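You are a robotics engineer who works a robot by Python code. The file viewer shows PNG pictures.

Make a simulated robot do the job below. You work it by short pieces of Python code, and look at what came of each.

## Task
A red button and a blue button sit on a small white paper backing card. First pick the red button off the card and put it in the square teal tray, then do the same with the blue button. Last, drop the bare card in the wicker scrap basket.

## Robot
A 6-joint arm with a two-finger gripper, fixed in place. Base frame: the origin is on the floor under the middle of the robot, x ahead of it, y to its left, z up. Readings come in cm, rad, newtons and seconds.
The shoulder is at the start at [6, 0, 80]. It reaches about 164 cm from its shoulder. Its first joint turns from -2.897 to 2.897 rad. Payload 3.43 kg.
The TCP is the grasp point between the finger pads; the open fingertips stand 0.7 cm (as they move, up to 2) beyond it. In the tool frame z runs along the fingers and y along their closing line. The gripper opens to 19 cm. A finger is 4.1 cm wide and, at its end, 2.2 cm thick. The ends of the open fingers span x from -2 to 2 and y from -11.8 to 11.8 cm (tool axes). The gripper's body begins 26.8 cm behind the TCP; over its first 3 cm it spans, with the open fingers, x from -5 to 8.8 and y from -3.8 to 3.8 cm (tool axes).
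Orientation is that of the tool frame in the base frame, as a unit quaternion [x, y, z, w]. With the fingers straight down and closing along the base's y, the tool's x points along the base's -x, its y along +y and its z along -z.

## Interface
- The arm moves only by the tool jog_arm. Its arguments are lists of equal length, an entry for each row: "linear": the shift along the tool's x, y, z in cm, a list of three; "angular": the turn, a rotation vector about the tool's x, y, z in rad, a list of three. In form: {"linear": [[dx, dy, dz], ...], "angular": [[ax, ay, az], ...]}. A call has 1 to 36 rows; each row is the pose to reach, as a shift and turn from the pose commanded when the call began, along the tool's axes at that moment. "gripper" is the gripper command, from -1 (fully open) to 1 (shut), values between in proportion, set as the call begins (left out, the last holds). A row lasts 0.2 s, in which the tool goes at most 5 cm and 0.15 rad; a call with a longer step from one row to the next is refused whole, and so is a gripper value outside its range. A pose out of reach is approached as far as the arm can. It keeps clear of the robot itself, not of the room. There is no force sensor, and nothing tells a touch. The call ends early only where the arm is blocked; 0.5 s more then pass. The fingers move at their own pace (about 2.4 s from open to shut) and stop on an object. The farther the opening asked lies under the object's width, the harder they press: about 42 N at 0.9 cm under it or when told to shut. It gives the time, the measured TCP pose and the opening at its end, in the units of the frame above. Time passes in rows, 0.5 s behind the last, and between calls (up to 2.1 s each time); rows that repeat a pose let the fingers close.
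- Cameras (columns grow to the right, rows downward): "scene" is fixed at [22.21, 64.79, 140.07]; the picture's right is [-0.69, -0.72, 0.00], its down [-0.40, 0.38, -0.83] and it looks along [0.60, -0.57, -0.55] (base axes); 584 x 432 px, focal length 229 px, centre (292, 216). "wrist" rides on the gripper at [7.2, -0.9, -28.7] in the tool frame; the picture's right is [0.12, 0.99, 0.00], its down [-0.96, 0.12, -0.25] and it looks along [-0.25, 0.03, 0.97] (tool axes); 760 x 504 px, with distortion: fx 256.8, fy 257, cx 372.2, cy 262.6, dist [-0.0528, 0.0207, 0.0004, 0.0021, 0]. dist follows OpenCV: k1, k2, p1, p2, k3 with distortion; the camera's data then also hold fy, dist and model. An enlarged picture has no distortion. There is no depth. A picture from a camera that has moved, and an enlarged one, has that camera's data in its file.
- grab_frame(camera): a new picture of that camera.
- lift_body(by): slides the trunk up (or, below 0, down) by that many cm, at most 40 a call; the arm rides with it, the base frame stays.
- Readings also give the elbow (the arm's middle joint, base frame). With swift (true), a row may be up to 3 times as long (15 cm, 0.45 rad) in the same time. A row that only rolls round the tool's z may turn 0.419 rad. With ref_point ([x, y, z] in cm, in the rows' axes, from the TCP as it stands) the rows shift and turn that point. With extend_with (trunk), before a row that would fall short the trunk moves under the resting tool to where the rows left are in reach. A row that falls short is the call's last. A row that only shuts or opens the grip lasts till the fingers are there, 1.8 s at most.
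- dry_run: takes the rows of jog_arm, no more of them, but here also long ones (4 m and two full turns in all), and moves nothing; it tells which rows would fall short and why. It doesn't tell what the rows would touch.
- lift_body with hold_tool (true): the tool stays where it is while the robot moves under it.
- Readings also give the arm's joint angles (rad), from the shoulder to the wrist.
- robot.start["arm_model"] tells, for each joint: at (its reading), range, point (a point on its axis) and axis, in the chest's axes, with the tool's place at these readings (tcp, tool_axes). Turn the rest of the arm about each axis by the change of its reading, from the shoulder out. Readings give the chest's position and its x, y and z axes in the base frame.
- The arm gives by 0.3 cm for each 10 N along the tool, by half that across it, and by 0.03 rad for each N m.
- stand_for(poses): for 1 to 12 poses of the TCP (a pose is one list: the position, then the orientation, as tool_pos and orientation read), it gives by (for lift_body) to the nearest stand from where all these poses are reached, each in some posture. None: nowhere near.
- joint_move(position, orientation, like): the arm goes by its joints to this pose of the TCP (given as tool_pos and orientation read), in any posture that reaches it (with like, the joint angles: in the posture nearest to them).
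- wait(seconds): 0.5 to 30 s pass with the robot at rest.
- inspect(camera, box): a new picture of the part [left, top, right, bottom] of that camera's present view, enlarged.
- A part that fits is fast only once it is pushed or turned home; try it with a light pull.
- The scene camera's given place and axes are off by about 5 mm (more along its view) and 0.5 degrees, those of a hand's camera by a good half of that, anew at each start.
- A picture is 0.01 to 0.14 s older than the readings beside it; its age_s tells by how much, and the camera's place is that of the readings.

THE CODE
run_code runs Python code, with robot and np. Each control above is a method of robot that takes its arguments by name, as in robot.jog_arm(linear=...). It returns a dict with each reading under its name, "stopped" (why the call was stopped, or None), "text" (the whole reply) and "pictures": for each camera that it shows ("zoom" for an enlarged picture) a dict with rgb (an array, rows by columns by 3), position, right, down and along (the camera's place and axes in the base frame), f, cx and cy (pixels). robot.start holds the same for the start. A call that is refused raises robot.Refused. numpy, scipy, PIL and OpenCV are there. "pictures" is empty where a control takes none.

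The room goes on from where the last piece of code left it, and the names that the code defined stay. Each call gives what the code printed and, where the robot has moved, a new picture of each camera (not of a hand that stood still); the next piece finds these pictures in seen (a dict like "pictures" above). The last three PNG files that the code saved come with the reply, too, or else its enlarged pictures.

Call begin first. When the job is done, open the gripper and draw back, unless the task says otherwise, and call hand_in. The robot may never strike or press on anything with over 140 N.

Request:
begin()

```text
The code runs in /workdir/runs/start0.
clock: 0.0
tool_pos: [53.31, -48.38, 120.44]
orientation: [0.001, 1.0, 0.0, 0.0]
gripper_width: 18.99
joint angles: [0.796, 0.188, 0.0, 1.211, 0.0, 1.742, -0.796]
elbow: [18.59, -12.51, 148.7]
trunk travel left (down, up): [-17.5, 6.5]
chest position: [-0.05, -0.03, 79.94]
chest axes: [[1.0, 0.0, 0.0], [0.0, 1.0, 0.0001], [0.0, -0.0001, 1.0]]
at 0 s; pictures: scene, wrist
```

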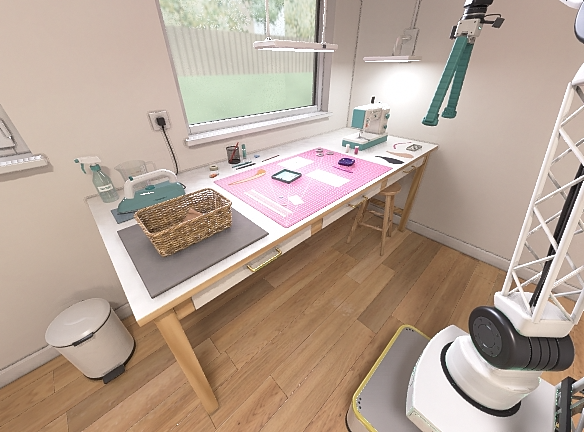

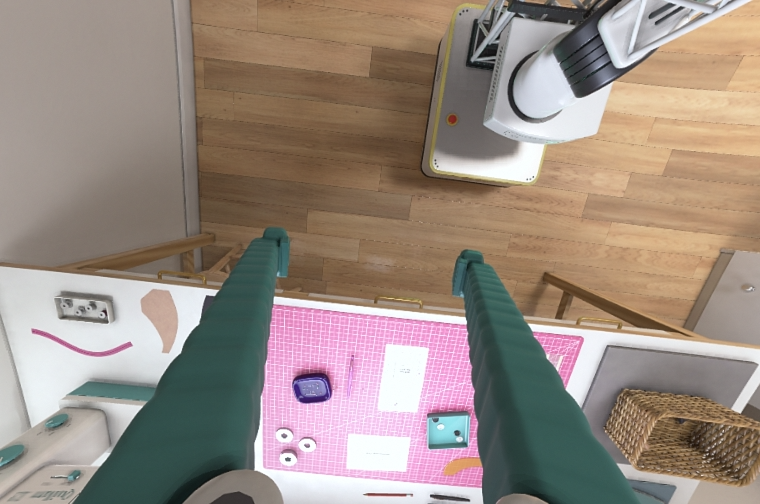

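```python
print(robot.start.keys())
print(robot.start['arm_model'])
for k,v in robot.start['pictures'].items():
    print(k,{a:b for a,b in v.items() if a!='rgb'})
r=robot.inspect(camera='scene',box=[210,130,400,240])
r=robot.inspect(camera='scene',box=[240,170,320,230])
r=robot.inspect(camera='wrist',box=[400,300,620,504])
```

```text
dict_keys(['stopped', 'text', 'clock', 'tool_pos', 'orientation', 'gripper_width', 'joint angles', 'elbow', 'trunk travel left (down, up)', 'chest position', 'chest axes', 'pictures', 'arm_model'])
{'at': [0.79639, 0.18919, 0.0, 1.21091, 0.0, 1.74149, -0.79622], 'range': [[-2.86234, 2.86234], [-1.46608, 2.05949], [0.0, 0.0], [0.03491, 2.56563], [-2.86234, 2.86234], [-2.00713, 2.00713], [-3.00197, 3.00197]], 'point': [[6.0, 0.01, -21.43], [6.0, 0.01, 0.01], [8.79, -2.84, 20.86], [18.56, -12.83, 68.62], [29.3, -23.81, 76.09], [53.31, -48.35, 82.02], [53.31, -48.35, 75.02]], 'axis': [[0.0, -0.0001, -1.0], [0.7149, 0.6992, 0.0], [0.0, 0.0, 0.0], [0.7149, 0.6992, 0.0], [0.6891, -0.7045, 0.17], [0.7149, 0.6993, 0.0], [0.0001, -0.0001, -1.0]], 'slides': [False, False, False, False, False, False, False], 'tcp': [53.31, -48.36, 40.52], 'tool_axes': [[-1.0, 0.0002, -0.0001], [0.0002, 1.0, -0.0001], [0.0001, -0.0001, -1.0]]}
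scene {'position': array([ 22.21,  64.79, 140.07]), 'right': array([-0.6901, -0.7237,  0.    ]), 'down': array([-0.4002,  0.3816, -0.8332]), 'along': array([ 0.603, -0.575, -0.553]), 'f': 228.6, 'cx': 292.0, 'cy': 216.0, 'age_s': 0.051}
wrist {'position': array([ 46.25, -49.25, 149.  ]), 'right': array([-0.12  ,  0.9928,  0.0011]), 'down': array([0.9621, 0.1161, 0.2467]), 'along': array([ 0.2448,  0.0306, -0.9691]), 'f': 256.8, 'cx': 372.2, 'cy': 262.6, 'fy': 257.0, 'dist': array([-0.0528,  0.0207,  0.0004,  0.0021,  0.    ]), 'model': 'radial', 'age_s': 0.05}
at 0 s; pictures: 002_zoom.png, 003_zoom.png, 004_zoom.png
```

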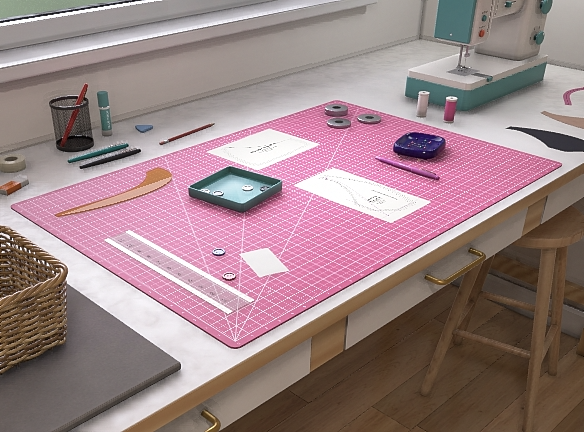

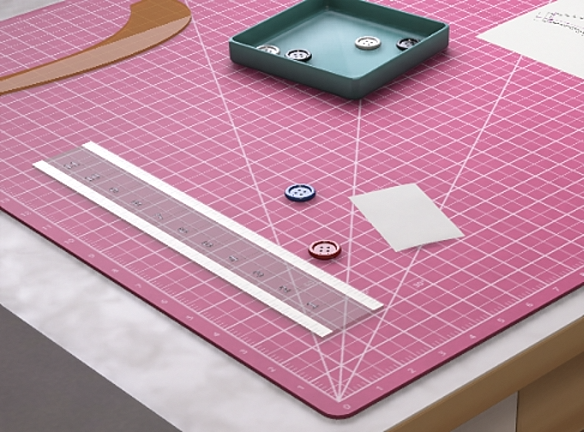

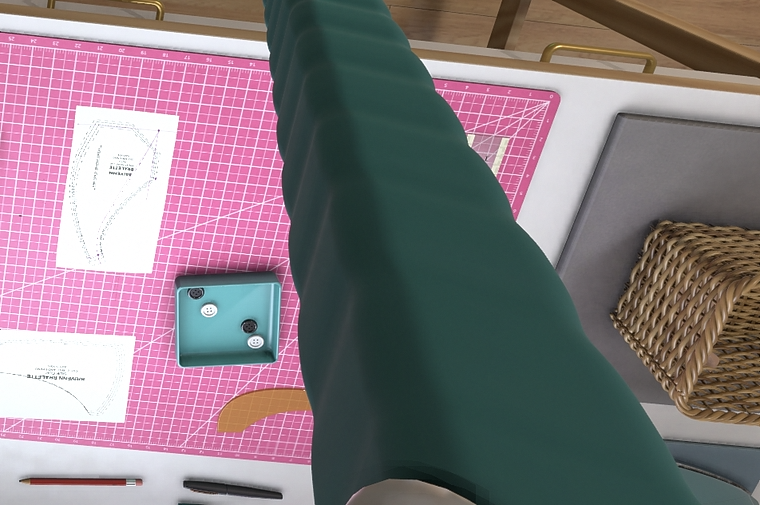

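```python
import cv2
from scipy.spatial.transform import Rotation as Rot
from PIL import Image
np.set_printoptions(precision=3,suppress=True)
def ray(p,u,v):
    fx=p['f']; fy=p.get('fy',fx) or fx
    if p.get('dist') is not None:
        K=np.array([[fx,0,p['cx']],[0,fy,p['cy']],[0,0,1.]])
        x,y=cv2.undistortPoints(np.array([[[u,v]]],float),K,np.array(p['dist']))[0,0]
    else:
        x=(u-p['cx'])/fx; y=(v-p['cy'])/fy
    d=np.array(p['along'])+x*np.array(p['right'])+y*np.array(p['down'])
    return np.array(p['position'],float),d/np.linalg.norm(d)
def onz(p,u,v,z):
    o,d=ray(p,u,v); return o+d*(z-o[2])/d[2]
def tri(rs):
    A=np.zeros((3,3));b=np.zeros(3)
    for o,d in rs:
        M=np.eye(3)-np.outer(d,d);A+=M;b+=M@o
    x=np.linalg.solve(A,b)
    return x,[round(float(np.linalg.norm(np.cross(x-o,d))),3) for o,d in rs]
def proj(p,X):
    X=np.array(X,float)-p['position']
    c=np.array([X@p['right'],X@p['down'],X@p['along']])
    x,y=c[:2]/c[2]
    if p.get('dist') is not None:
        k1,k2,p1,p2,k3=p['dist'];r2=x*x+y*y
        s=1+k1*r2+k2*r2*r2
        x,y=x*s+2*p1*x*y+p2*(r2+2*x*x),y*s+p1*(r2+2*y*y)+2*p2*x*y
    return np.array([p['cx']+p['f']*x,p['cy']+(p.get('fy') or p['f'])*y])
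zs1=robot.inspect(camera='scene',box=[210,130,400,240])['pictures']['zoom']
zs2=robot.inspect(camera='scene',box=[240,170,320,230])['pictures']['zoom']
zw=robot.inspect(camera='wrist',box=[400,300,620,504])['pictures']['zoom']
print({a:b for a,b in zw.items() if a!='rgb'})
print(tri([ray(zs1,236,349),ray(zw,559,92)]))
print(tri([ray(zs2,368,43),ray(zw,209,310)]))
print(tri([ray(zs1,295,185),ray(zw,152,272)]))
print(tri([ray(zs1,390,223),ray(zw,179,115)]))
print(tri([ray(zs1,431,202),ray(zw,76,106)]))
```

```text
{'position': array([ 46.25, -49.25, 149.  ]), 'right': array([-0.12 ,  0.993,  0.001]), 'down': array([0.962, 0.116, 0.247]), 'along': array([ 0.245,  0.031, -0.969]), 'f': 613.3, 'cx': 42.8, 'cy': -89.4, 'age_s': 0.05}
(array([77.037, 15.258, 84.995]), [0.151, 0.151])
(array([112.025, -19.842,  85.882]), [0.184, 0.184])
(array([107.346, -27.938,  85.598]), [0.182, 0.182])
(array([ 85.106, -28.391,  85.39 ]), [0.177, 0.177])
(array([ 85.151, -40.585,  85.543]), [0.064, 0.064])
at 0 s; pictures: 005_zoom.png, 006_zoom.png, 007_zoom.png
```

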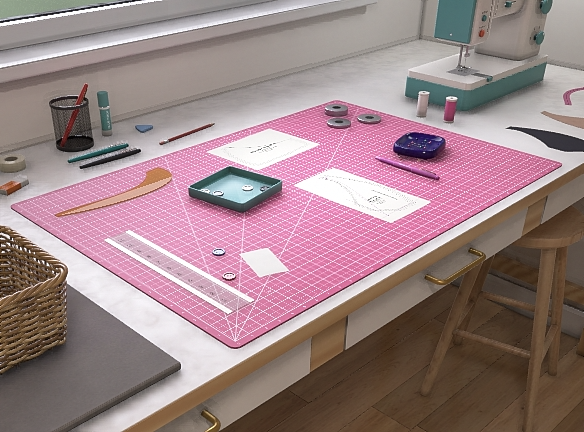

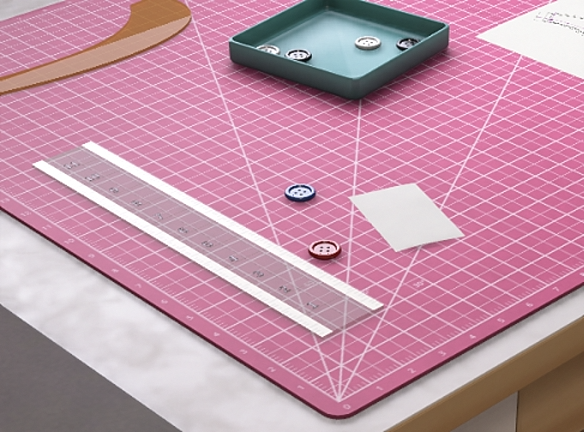

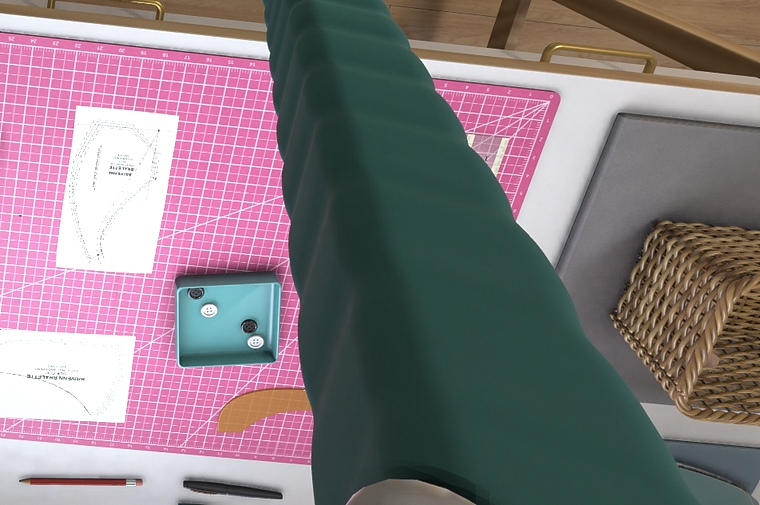

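```python
for n,(u,v) in dict(red=(324,249),blue=(300,191),c1=(349,197),c2=(416,183),c3=(464,237),c4=(394,252),tr1=(228,37),tr2=(357,78),tr3=(451,27)).items():
    print(n,onz(zs2,u,v,85.4))
zl=robot.inspect(camera='scene',box=[230,0,440,110])['pictures']['zoom']
zb=robot.inspect(camera='scene',box=[110,160,280,300])['pictures']['zoom']
```

```text
red [91.246  3.84  85.4  ]
blue [98.19  -0.199 85.4  ]
c1 [95.235 -2.063 85.4  ]
c2 [93.495 -6.794 85.4  ]
c3 [86.043 -3.851 85.4  ]
c4 [87.837  0.815 85.4  ]
tr1 [121.993 -13.281  85.4  ]
tr2 [108.878 -15.542  85.4  ]
tr3 [110.784 -28.019  85.4  ]
at 0 s; pictures: 008_zoom.png, 009_zoom.png
```

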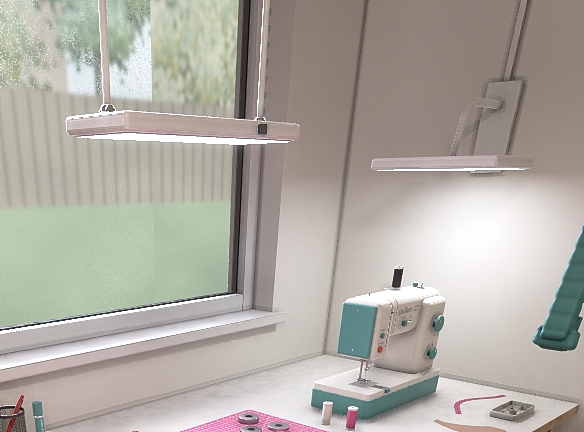

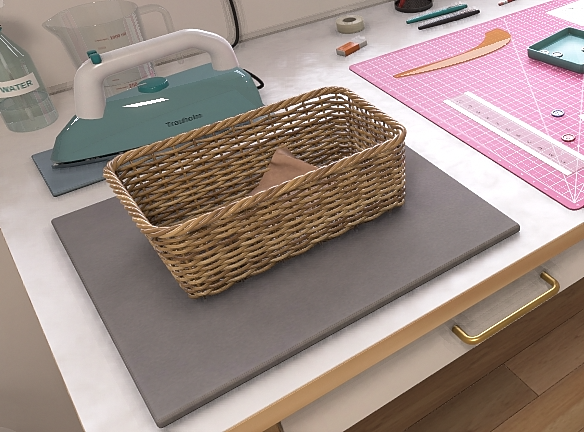

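```python
state={'pos':np.array(robot.start['tool_pos'],float),'R':Rot.from_quat([0,1,0,0]),'last':robot.start}
# commanded pose is tracked in state
state['pos']=np.array([53.31,-48.37,120.45])
def rows_to(pos,R,step=4.0,astep=0.12,p0=None,R0=None,n=None):
    p0=state['pos'] if p0 is None else p0; R0=state['R'] if R0 is None else R0
    dl=R0.inv().apply(np.array(pos,float)-p0); da=(R0.inv()*R).as_rotvec()
    if n is None: n=max(1,int(np.ceil(np.linalg.norm(dl)/step)),int(np.ceil(np.linalg.norm(da)/astep)))
    return [(dl*(i+1)/n).tolist() for i in range(n)],[(da*(i+1)/n).tolist() for i in range(n)]
def show(r):
    print('t',r['clock'],'pos',r['tool_pos'],'q',r['orientation'],'w',r['gripper_width'],'J',r['joint angles'],'elb',r['elbow'],'stop',r['stopped'])
def go(pos,R=None,step=4.0,astep=0.12,grip=None,hold=0,quiet=False):
    R=state['R'] if R is None else R
    pos=np.array(pos,float)
    L,A=rows_to(pos,R,step,astep)
    if len(L)+hold>36:
        k=0.5
        mid=state['pos']+(pos-state['pos'])*k
        Rm=state['R']*Rot.from_rotvec((state['R'].inv()*R).as_rotvec()*k)
        r=go(mid,Rm,step,astep,grip,0,quiet)
        if r['stopped']: return r
        return go(pos,R,step,astep,grip,hold,quiet)
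    L+= [L[-1]]*hold; A+=[A[-1]]*hold
    kw={} if grip is None else {'gripper':grip}
    r=robot.jog_arm(linear=L,angular=A,**kw)
    state['last']=r
    if r['stopped']:
        state['pos']=np.array(r['tool_pos'],float); state['R']=Rot.from_quat(r['orientation'])
        print('STOPPED',r['text'])
    else:
        state['pos']=pos; state['R']=R
    if not quiet: show(r)
    return r
def dry(pos,R):
    L,A=rows_to(pos,R)
    if len(L)>36: L,A=rows_to(pos,R,n=36)
    print(robot.dry_run(linear=L,angular=A)['text'])
DOWN=Rot.from_quat([0,1,0,0])
def Rb(ax,deg): return Rot.from_euler(ax,deg,degrees=True)
Rt=Rb('y',-45)*DOWN
print(Rt.as_matrix())
dry([66,-48,128],Rt)
```

```text
[[-0.707  0.     0.707]
 [ 0.     1.     0.   ]
 [-0.707  0.    -0.707]]
every row is in reach
at 0 s; pictures: scene, wrist
```

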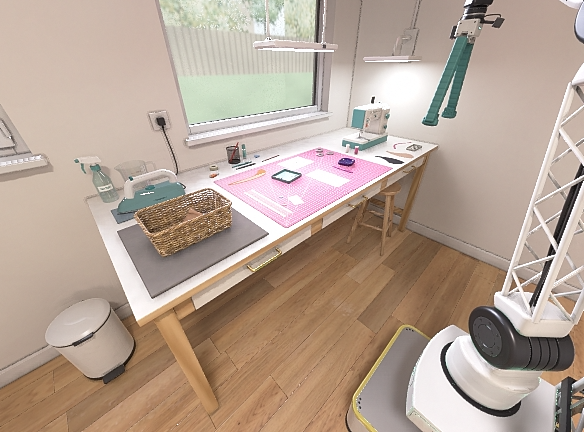

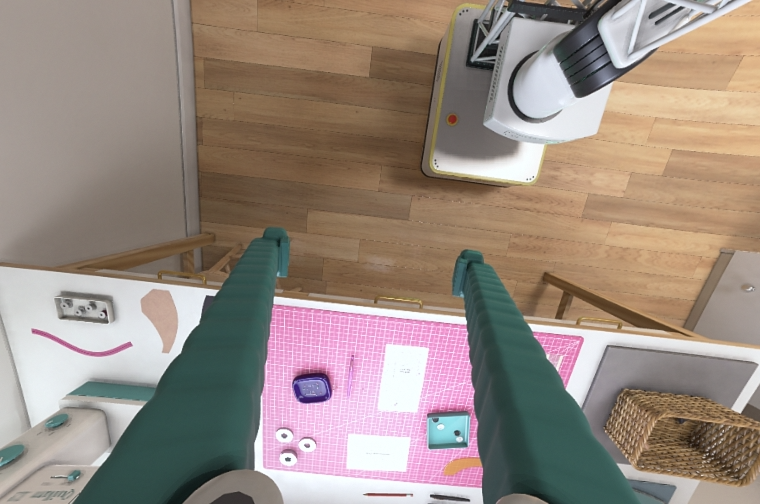

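```python
r=go([70,-40,128],Rb('y',-50)*DOWN)
```

```text
t 2.0 pos [70.07, -39.86, 128.39] q [0.002, 0.908, 0.0, 0.42] w 18.99 J [0.887, -0.066, 0.0, 1.648, 0.745, 1.058, -1.093] elb [6.07, -0.05, 150.86] stop None
at 2 s; pictures: scene, wrist
```

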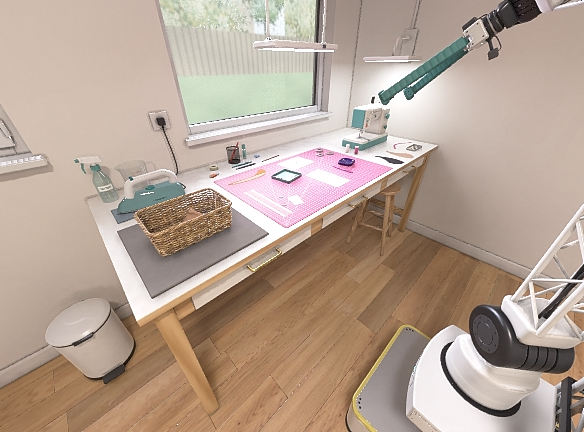

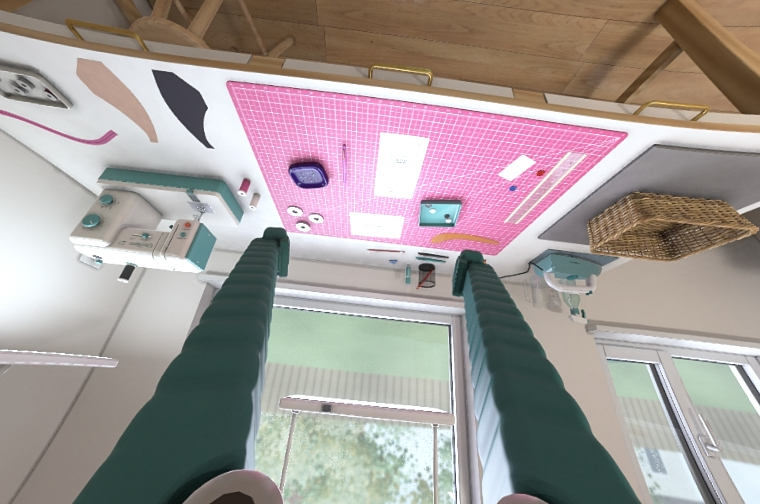

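```python
w=seen['wrist']
print(tri([ray(zl,262,128),ray(w,327,408)]))
print(tri([ray(zl,298,132),ray(w,280,404)]))
print(tri([ray(zl,125,122),ray(w,453,420)]))
print(tri([ray(zl,108,108),ray(w,436,428)]))
z1=robot.inspect(camera='wrist',box=[470,130,600,230])['pictures']['zoom']
z2=robot.inspect(camera='wrist',box=[200,60,660,300])['pictures']['zoom']
```

```text
(array([114.897, -46.022, 147.357]), [0.369, 0.369])
(array([115.514, -57.597, 147.426]), [0.132, 0.132])
(array([115.959, -14.492, 147.207]), [0.143, 0.143])
(array([122.767, -16.797, 149.704]), [0.164, 0.164])
at 2 s; pictures: 014_zoom.png, 015_zoom.png
```

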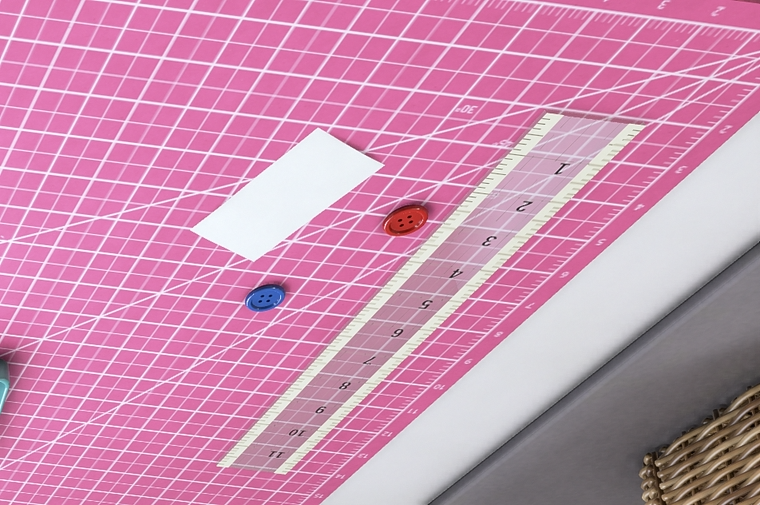

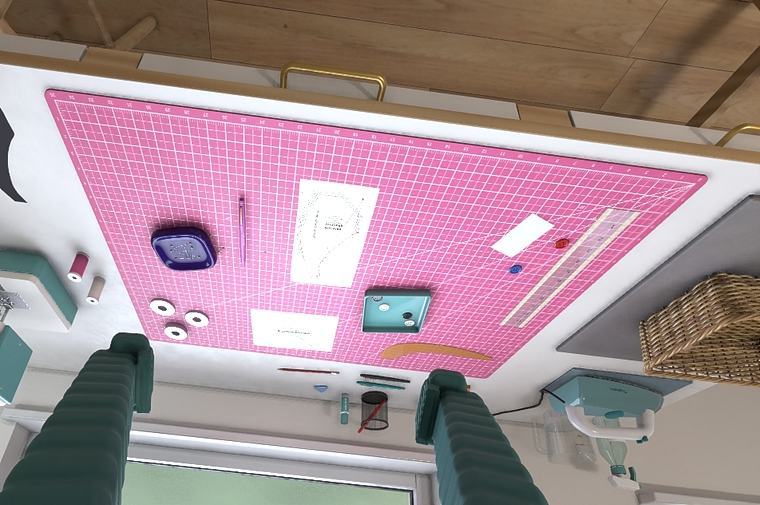

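```python
for n,(a,b) in dict(red=((324,249),(406,219)),blue=((300,191),(265,296)),c1=((349,197),(253,261)),c2=((416,183),(190,230)),c3=((464,237),(318,127)),c4=((394,252),(385,165))).items():
    print(n,tri([ray(zs2,*a),ray(z1,*b)]))
z3=robot.inspect(camera='wrist',box=[0,30,300,230])['pictures']['zoom']
r=go([70,-20,115],DOWN)
r=go([88,0,103],DOWN,hold=2)
```

```text
red (array([91.294,  3.784, 85.338]), [0.019, 0.019])
blue (array([98.085, -0.164, 85.382]), [0.077, 0.077])
c1 (array([95.549, -2.317, 85.22 ]), [0.045, 0.045])
c2 (array([93.763, -6.988, 85.305]), [0.089, 0.089])
c3 (array([86.394, -4.179, 85.168]), [0.053, 0.053])
c4 (array([88.156,  0.525, 85.166]), [0.026, 0.026])
t 4.1 pos [70.15, -19.98, 115.03] q [0.002, 1.0, -0.007, 0.0] w 18.99 J [0.295, 0.161, 0.0, 1.358, -0.01, 1.62, -0.291] elb [21.3, -4.71, 149.02] stop None
t 6.3 pos [88.09, -0.44, 103.02] q [0.002, 1.0, -0.003, -0.001] w 18.99 J [0.002, 0.382, 0.0, 1.271, -0.007, 1.491, 0.003] elb [36.82, -0.05, 143.69] stop None
at 6 s; pictures: scene, wrist, 016_zoom.png
```

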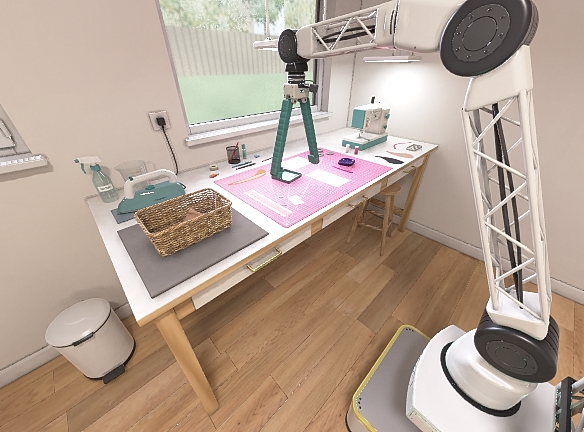

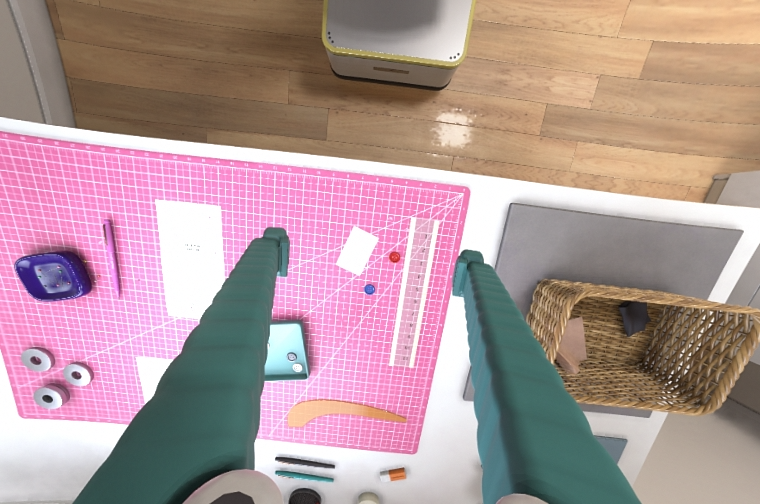

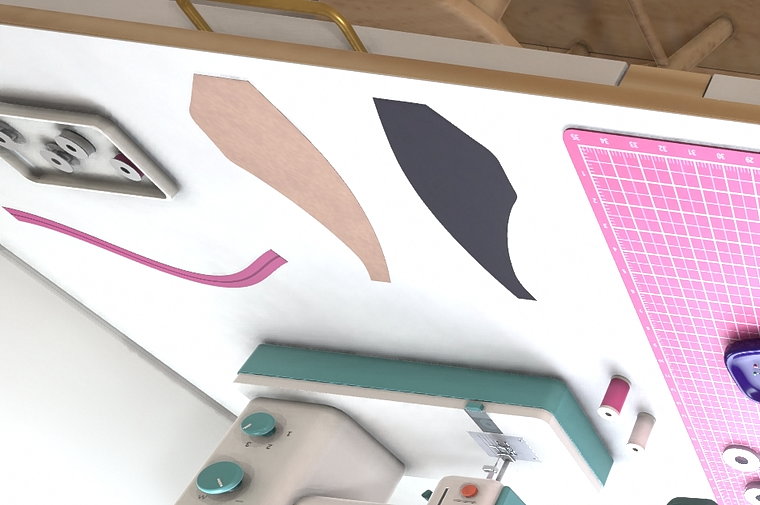

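```python
r=robot.wait(seconds=1);show(r)
def zoom(cam,box): return robot.inspect(camera=cam,box=[int(round(b)) for b in box])['pictures']['zoom']
za=zoom('wrist',[305,215,435,301])
zt=zoom('scene',[250,140,350,214])
zf=zoom('wrist',[240,200,510,330])
```

```text
t 7.3 pos [88.1, -0.42, 103.06] q [0.002, 1.0, -0.002, 0.001] w 18.99 J [0.002, 0.379, 0.0, 1.274, -0.003, 1.487, 0.002] elb [36.76, -0.3, 144.08] stop None
at 7 s; pictures: scene, wrist, 021_zoom.png, 022_zoom.png, 023_zoom.png
```

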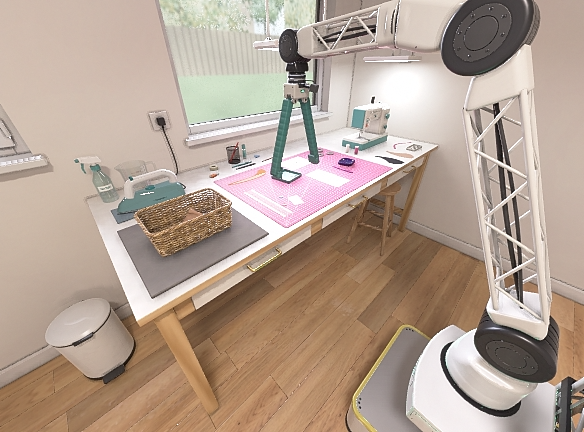

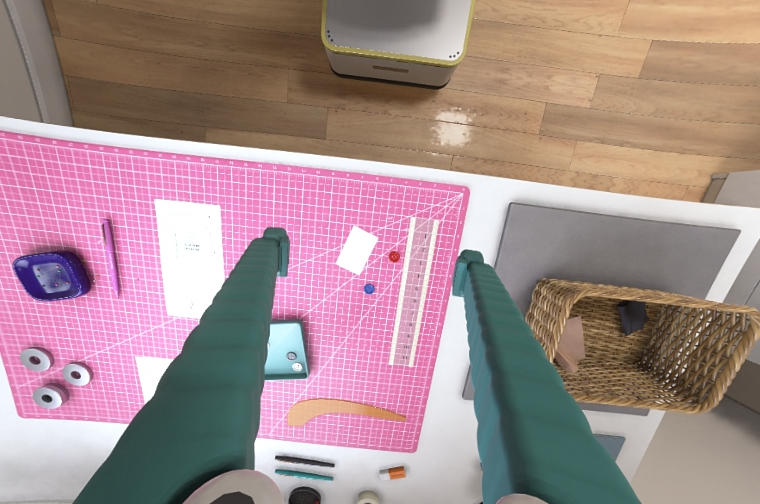

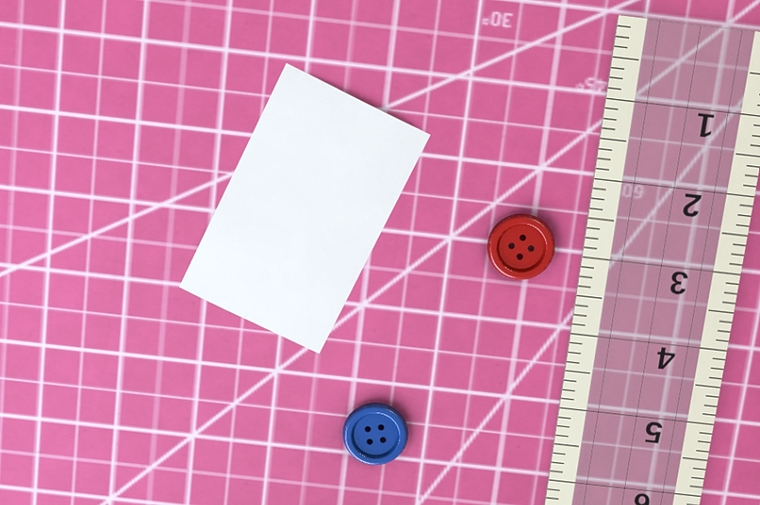

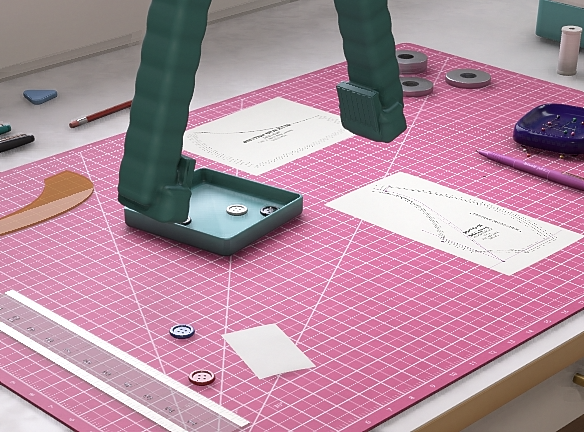

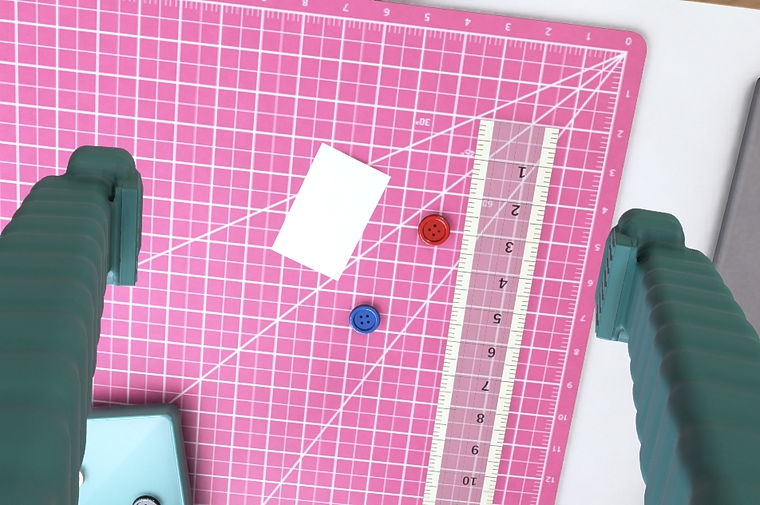

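```python
for n,(a,b,c) in dict(red=((324,249),(406,219),(521,246)),blue=((300,191),(265,296),(375,433)),c1=((349,197),(253,261),(319,353)),c2=((416,183),(190,230),(179,286)),c3=((464,237),(318,127),(287,63)),c4=((394,252),(385,165),(431,135))).items():
    print(n,tri([ray(zs2,*a),ray(z1,*b),ray(za,*c)]), tri([ray(z1,*b),ray(za,*c)]))
r=go([70,10,120],Rb('z',-20)*DOWN)
r=go([58,27,128],Rb('z',-43.5)*DOWN,grip=0.65,hold=6)
r=robot.wait(seconds=1);show(r)
c=proj(seen['scene'],r['tool_pos']);print(c)
zA=zoom('scene',[c[0]-48,c[1]-40,c[0]+48,c[1]+31])
zAw=zoom('wrist',[310,215,440,301])
```

```text
red (array([91.265,  3.825, 85.353]), [0.028, 0.054, 0.061]) (array([91.297,  3.86 , 85.261]), [0.047, 0.047])
blue (array([98.052, -0.102, 85.393]), [0.088, 0.101, 0.091]) (array([98.147, -0.038, 85.163]), [0.045, 0.045])
c1 (array([95.555, -2.239, 85.218]), [0.087, 0.073, 0.114]) (array([95.661, -2.171, 85.094]), [0.067, 0.067])
c2 (array([93.8  , -6.919, 85.284]), [0.135, 0.081, 0.113]) (array([93.905, -6.858, 85.216]), [0.056, 0.056])
c3 (array([86.381, -4.136, 85.171]), [0.059, 0.07, 0.06]) (array([86.413, -4.115, 85.168]), [0.057, 0.057])
c4 (array([88.115,  0.566, 85.184]), [0.017, 0.068, 0.066]) (array([88.127,  0.575, 85.177]), [0.066, 0.066])
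t 9.3 pos [69.92, 10.0, 120.28] q [0.173, 0.985, 0.001, 0.002] w 18.99 J [-0.154, 0.14, 0.0, 1.279, 0.0, 1.719, 0.504] elb [20.42, 2.22, 149.37] stop None
t 12.1 pos [58.09, 27.04, 128.09] q [0.371, 0.929, 0.001, 0.001] w 3.28 J [-0.478, 0.091, 0.0, 1.183, 0.002, 1.868, 1.239] elb [15.9, 4.9, 149.76] stop None
t 13.1 pos [58.1, 27.05, 128.08] q [0.371, 0.929, 0.001, 0.001] w 3.28 J [-0.478, 0.091, 0.0, 1.183, 0.002, 1.868, 1.239] elb [15.82, 5.08, 149.99] stop None
[303.641 130.115]
at 13 s; pictures: scene, wrist, 028_zoom.png, 029_zoom.png
```

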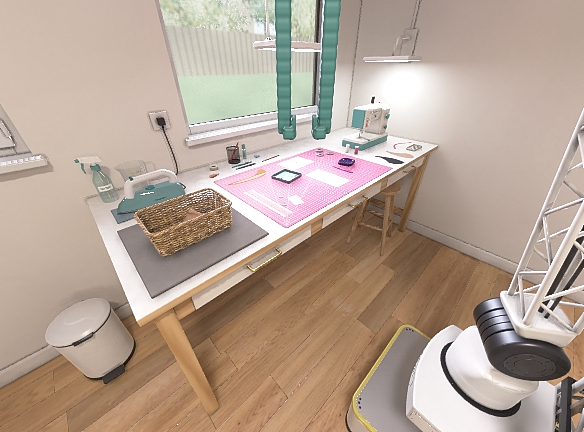

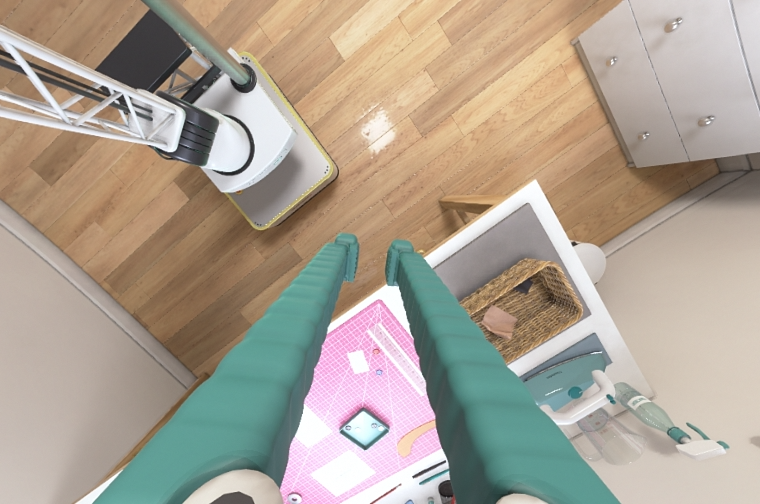

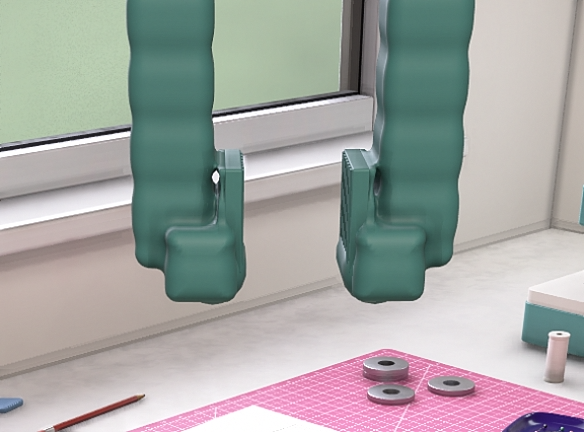

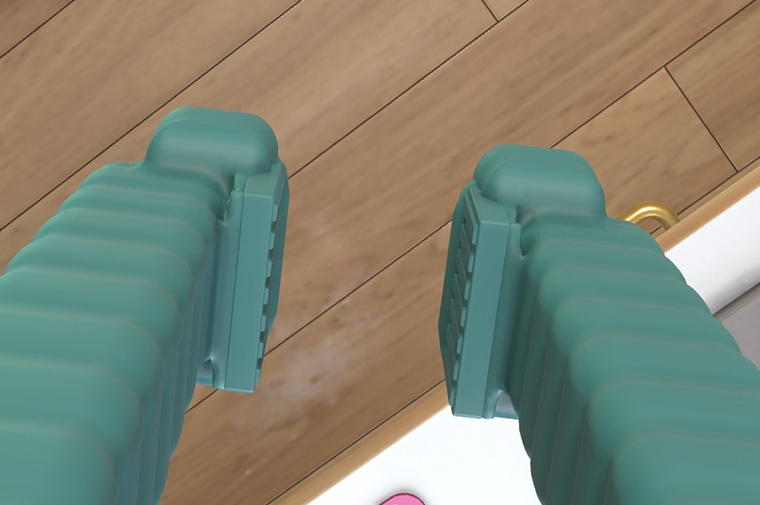

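```python
def settle(t=0.6):
    r=robot.wait(seconds=t); state['last']=r; show(r); return r
def grip(g,n=1):
    r=robot.jog_arm(linear=[[0,0,0]]*n,angular=[[0,0,0]]*n,gripper=g); state['last']=r; show(r); return r
grip(1.0,4); r=settle()
zB=zoom('scene',[c[0]-48,c[1]-40,c[0]+48,c[1]+31])
zBw=zoom('wrist',[310,215,440,301])
print('tcp in zB',proj(zB,r['tool_pos']),proj(zB,np.array(r['tool_pos'])-[0,0,2]),'in wrist',proj(zBw,r['tool_pos']))
r=go(state['pos'],Rb('z',30)*DOWN,grip=0.65,hold=2,astep=0.14); r=settle()
zC=zoom('scene',[c[0]-48,c[1]-40,c[0]+48,c[1]+31])
print('tcp in zC',proj(zC,r['tool_pos']),proj(zC,np.array(r['tool_pos'])-[0,0,2]))
```

```text
t 14.7 pos [58.11, 27.07, 128.06] q [0.371, 0.929, 0.0, 0.001] w 0.0 J [-0.478, 0.091, 0.0, 1.183, 0.002, 1.866, 1.239] elb [15.82, 5.08, 149.99] stop None
t 15.3 pos [58.11, 27.06, 128.06] q [0.371, 0.929, 0.0, 0.001] w 0.0 J [-0.478, 0.091, 0.0, 1.183, 0.002, 1.866, 1.239] elb [15.82, 5.08, 149.99] stop None
tcp in zB [289.419 244.517] [287.895 301.184] in wrist [360.156 269.437]
t 17.9 pos [58.02, 27.02, 128.12] q [-0.261, 0.965, 0.0, 0.001] w 3.31 J [-0.48, 0.089, 0.0, 1.185, 0.0, 1.868, -0.047] elb [15.98, 5.18, 150.12] stop None
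t 18.5 pos [58.02, 27.03, 128.12] q [-0.26, 0.966, 0.0, 0.001] w 3.31 J [-0.48, 0.089, 0.0, 1.185, 0.0, 1.868, -0.045] elb [15.98, 5.18, 150.12] stop None
tcp in zC [291.854 243.074] [290.275 299.85 ]
at 18 s; pictures: scene, wrist, 033_zoom.png, 034_zoom.png, 037_zoom.png
```

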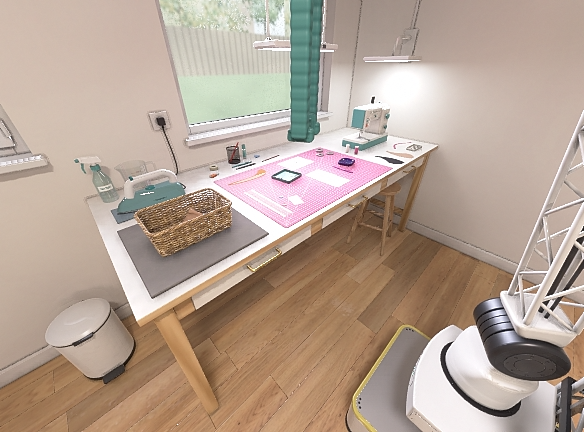

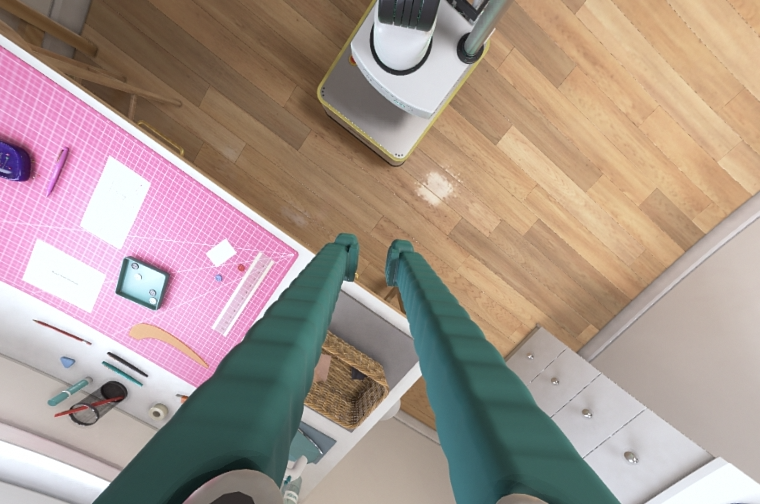

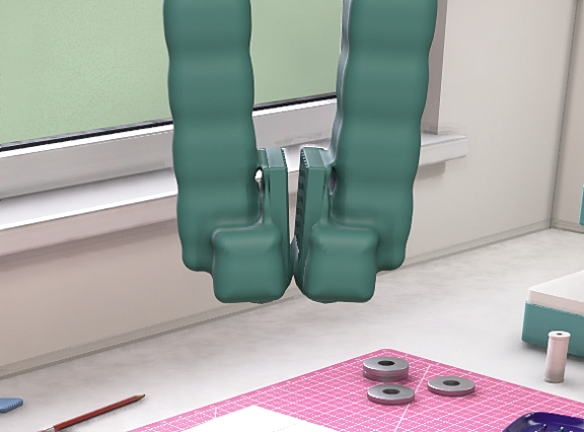

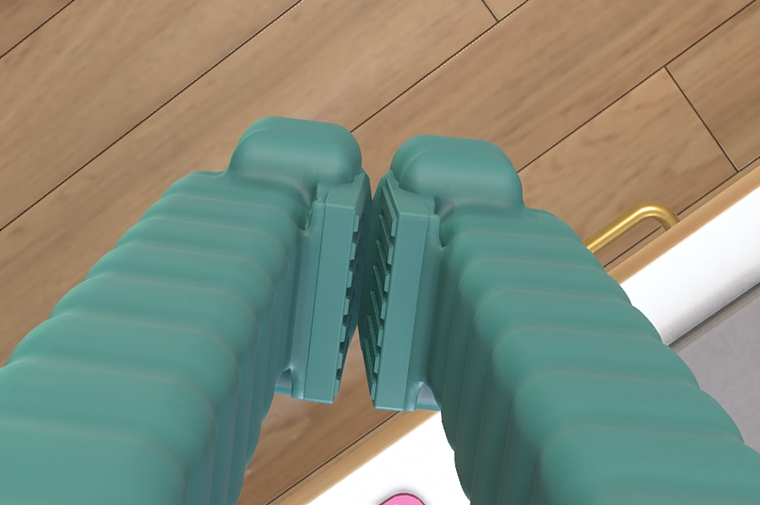

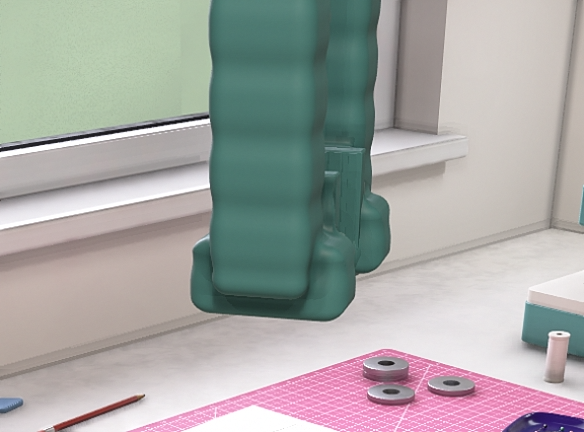

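```python
print([onz(za,*p,85.3) for p in [(618,15),(545,503)]])
r=go([75,10,112],Rb('z',45)*DOWN)
R90=Rb('z',90)*DOWN
r=go([91.3,3.3,93],R90,grip=0.6,step=3,hold=2); r=settle()
zr1=zoom('wrist',[310,215,440,301])
def zs(X,h=48):
    c=proj(seen['scene'],X); return zoom('scene',[c[0]-h,c[1]-h*0.74,c[0]+h,c[1]+h*0.74])
zr1s=zs([91.3,3.3,88])
```

```text
[array([83.727,  5.841, 85.3  ]), array([99.845,  5.874, 85.3  ])]
t 20.5 pos [75.06, 10.17, 111.9] q [-0.384, 0.924, 0.002, -0.003] w 3.31 J [-0.145, 0.201, 0.0, 1.365, 0.002, 1.583, -0.641] elb [24.75, 2.5, 148.51] stop None
t 22.9 pos [91.39, 3.17, 93.17] q [0.708, -0.707, -0.002, -0.002] w 3.81 J [-0.037, 0.442, 0.0, 1.365, 0.003, 1.339, -1.538] elb [41.02, 1.3, 141.7] stop None
t 23.5 pos [91.39, 3.18, 93.22] q [0.708, -0.707, -0.001, -0.002] w 3.81 J [-0.037, 0.44, 0.0, 1.367, 0.002, 1.335, -1.536] elb [40.24, 1.33, 142.02] stop None
at 24 s; pictures: scene, wrist, 042_zoom.png, 043_zoom.png
```

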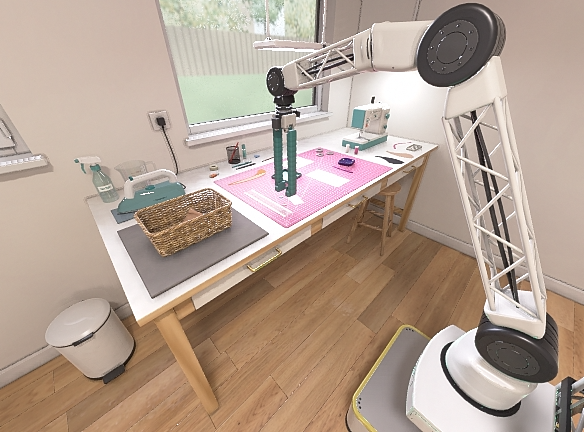

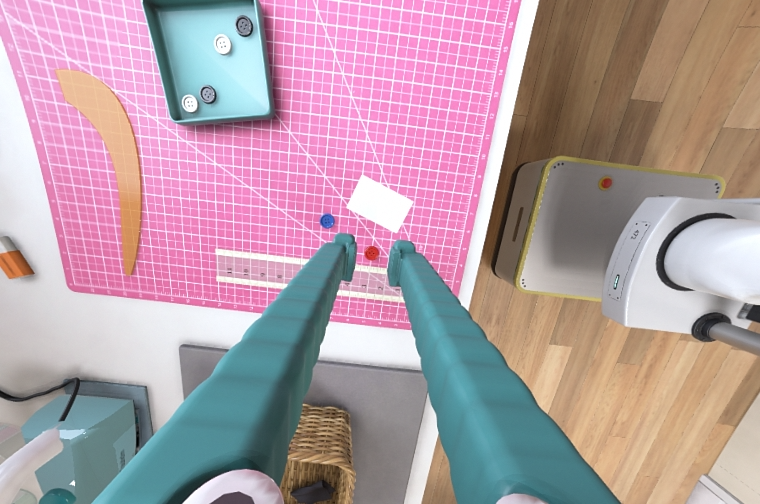

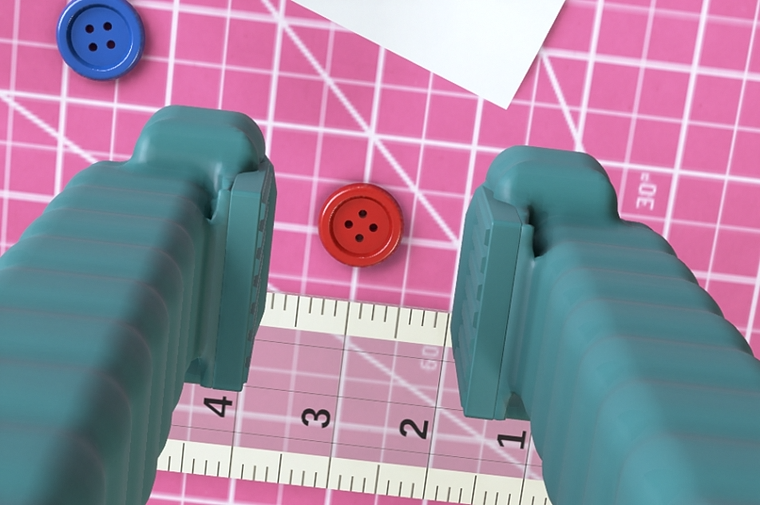

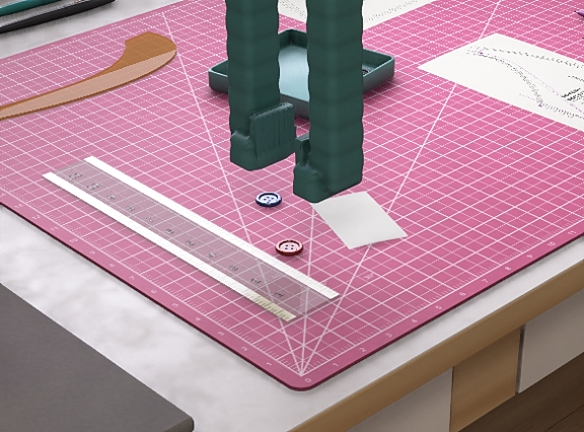

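```python
print(tri([ray(za,521,246),ray(zr1,360.5,225)]),tri([ray(za,375,433),ray(zr1,100,37)]),tri([ray(za,431,135),ray(zr1,507,108)]))
print(onz(zr1,360.5,225,85.5),onz(zr1,318,225,85.5),onz(zr1,403,225,85.5),onz(zr1,360,303,85.3))
r=go([91.3,3.4,88.3],R90,step=1.5,hold=2); r=settle()
zr2=zoom('wrist',[310,215,440,301])
zr2s=zs([91.3,3.3,86],30)
```

```text
(array([91.461,  4.015, 84.438]), [0.039, 0.039]) (array([98.467,  0.059, 84.258]), [0.052, 0.052]) (array([88.187,  0.638, 84.439]), [0.009, 0.009])
[91.499  3.82  85.5  ] [92.549  3.947 85.5  ] [90.45   3.694 85.5  ] [91.268  5.873 85.3  ]
t 24.8 pos [91.45, 3.36, 88.25] q [0.708, -0.707, -0.001, -0.002] w 3.81 J [-0.037, 0.456, 0.0, 1.438, 0.003, 1.248, -1.536] elb [41.09, 1.19, 141.7] stop None
t 25.4 pos [91.45, 3.36, 88.26] q [0.708, -0.707, -0.001, -0.002] w 3.81 J [-0.037, 0.454, 0.0, 1.438, 0.003, 1.248, -1.536] elb [41.09, 1.19, 141.7] stop None
at 25 s; pictures: scene, wrist, 047_zoom.png, 048_zoom.png
```

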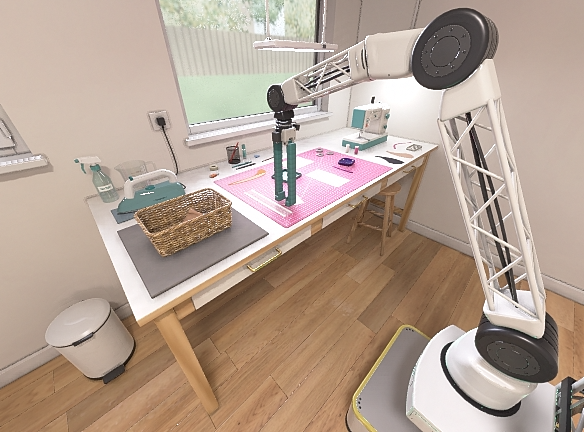

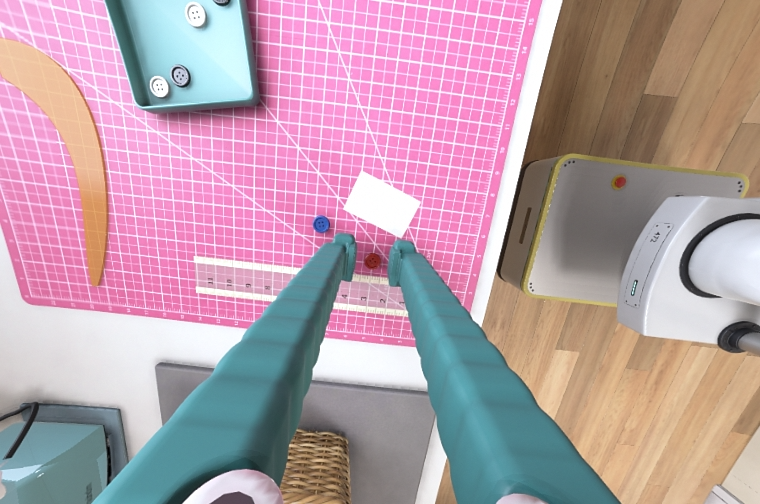

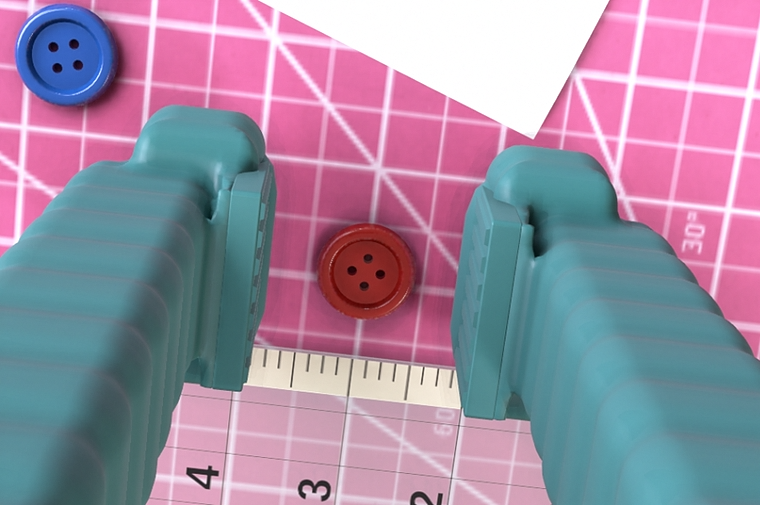

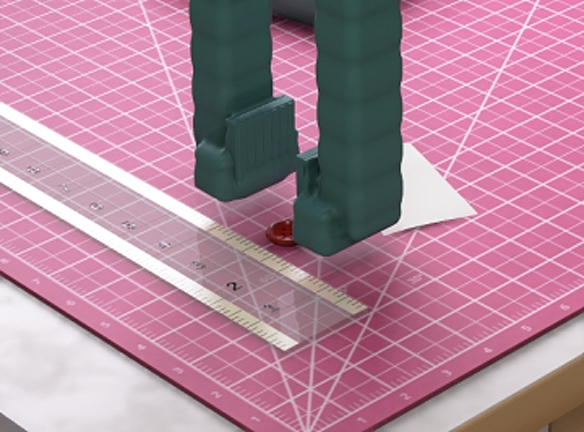

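```python
def tool2base(v,r=None):
    r=r or state['last']; return np.array(r['tool_pos'])+Rot.from_quat(r['orientation']).apply(v)
for v in [(2.05,-3,0),(2.05,3,0),(2.05,3,1),(0,0,2),(-2.05,1.9,2),(-2.05,-1.9,2)]:
    print(v,proj(zr2,tool2base(v)))
print(onz(zr2,366,272,85.5))
p=state['pos'].copy()
for z in [87.8,87.6,87.45,87.3,87.15,87.0,86.85,86.7]:
    r=go([p[0],p[1],z],quiet=True,hold=1)
    e=r['tool_pos'][2]-z
    print(z,r['tool_pos'],round(e,2),r['orientation'],r['gripper_width'])
    if e>0.15: break
zr3=zoom('wrist',[310,215,440,301])
zr3s=zs([91.3,3.3,86],30)
```

```text
(2.05, -3, 0) [227.144 161.767]
(2.05, 3, 0) [532.314 197.505]
(2.05, 3, 1) [526.896 187.956]
(0, 0, 2) [367.468 257.377]
(-2.05, 1.9, 2) [443.827 359.506]
(-2.05, -1.9, 2) [268.178 339.539]
[91.42  3.88 85.5 ]
87.8 [91.53, 3.41, 87.69] -0.11 [0.708, -0.707, -0.001, -0.002] 3.81
87.6 [91.57, 3.28, 87.7] 0.1 [0.708, -0.707, -0.001, -0.002] 3.81
87.45 [91.61, 3.3, 87.48] 0.03 [0.708, -0.707, -0.001, -0.002] 3.81
87.3 [91.42, 3.43, 87.31] 0.01 [0.708, -0.707, -0.001, -0.002] 3.81
87.15 [91.4, 3.45, 87.3] 0.15 [0.708, -0.707, -0.001, -0.002] 3.75
87.0 [91.4, 3.44, 87.3] 0.3 [0.708, -0.707, -0.001, -0.002] 3.75
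at 29 s; pictures: scene, wrist, 056_zoom.png, 057_zoom.png
```

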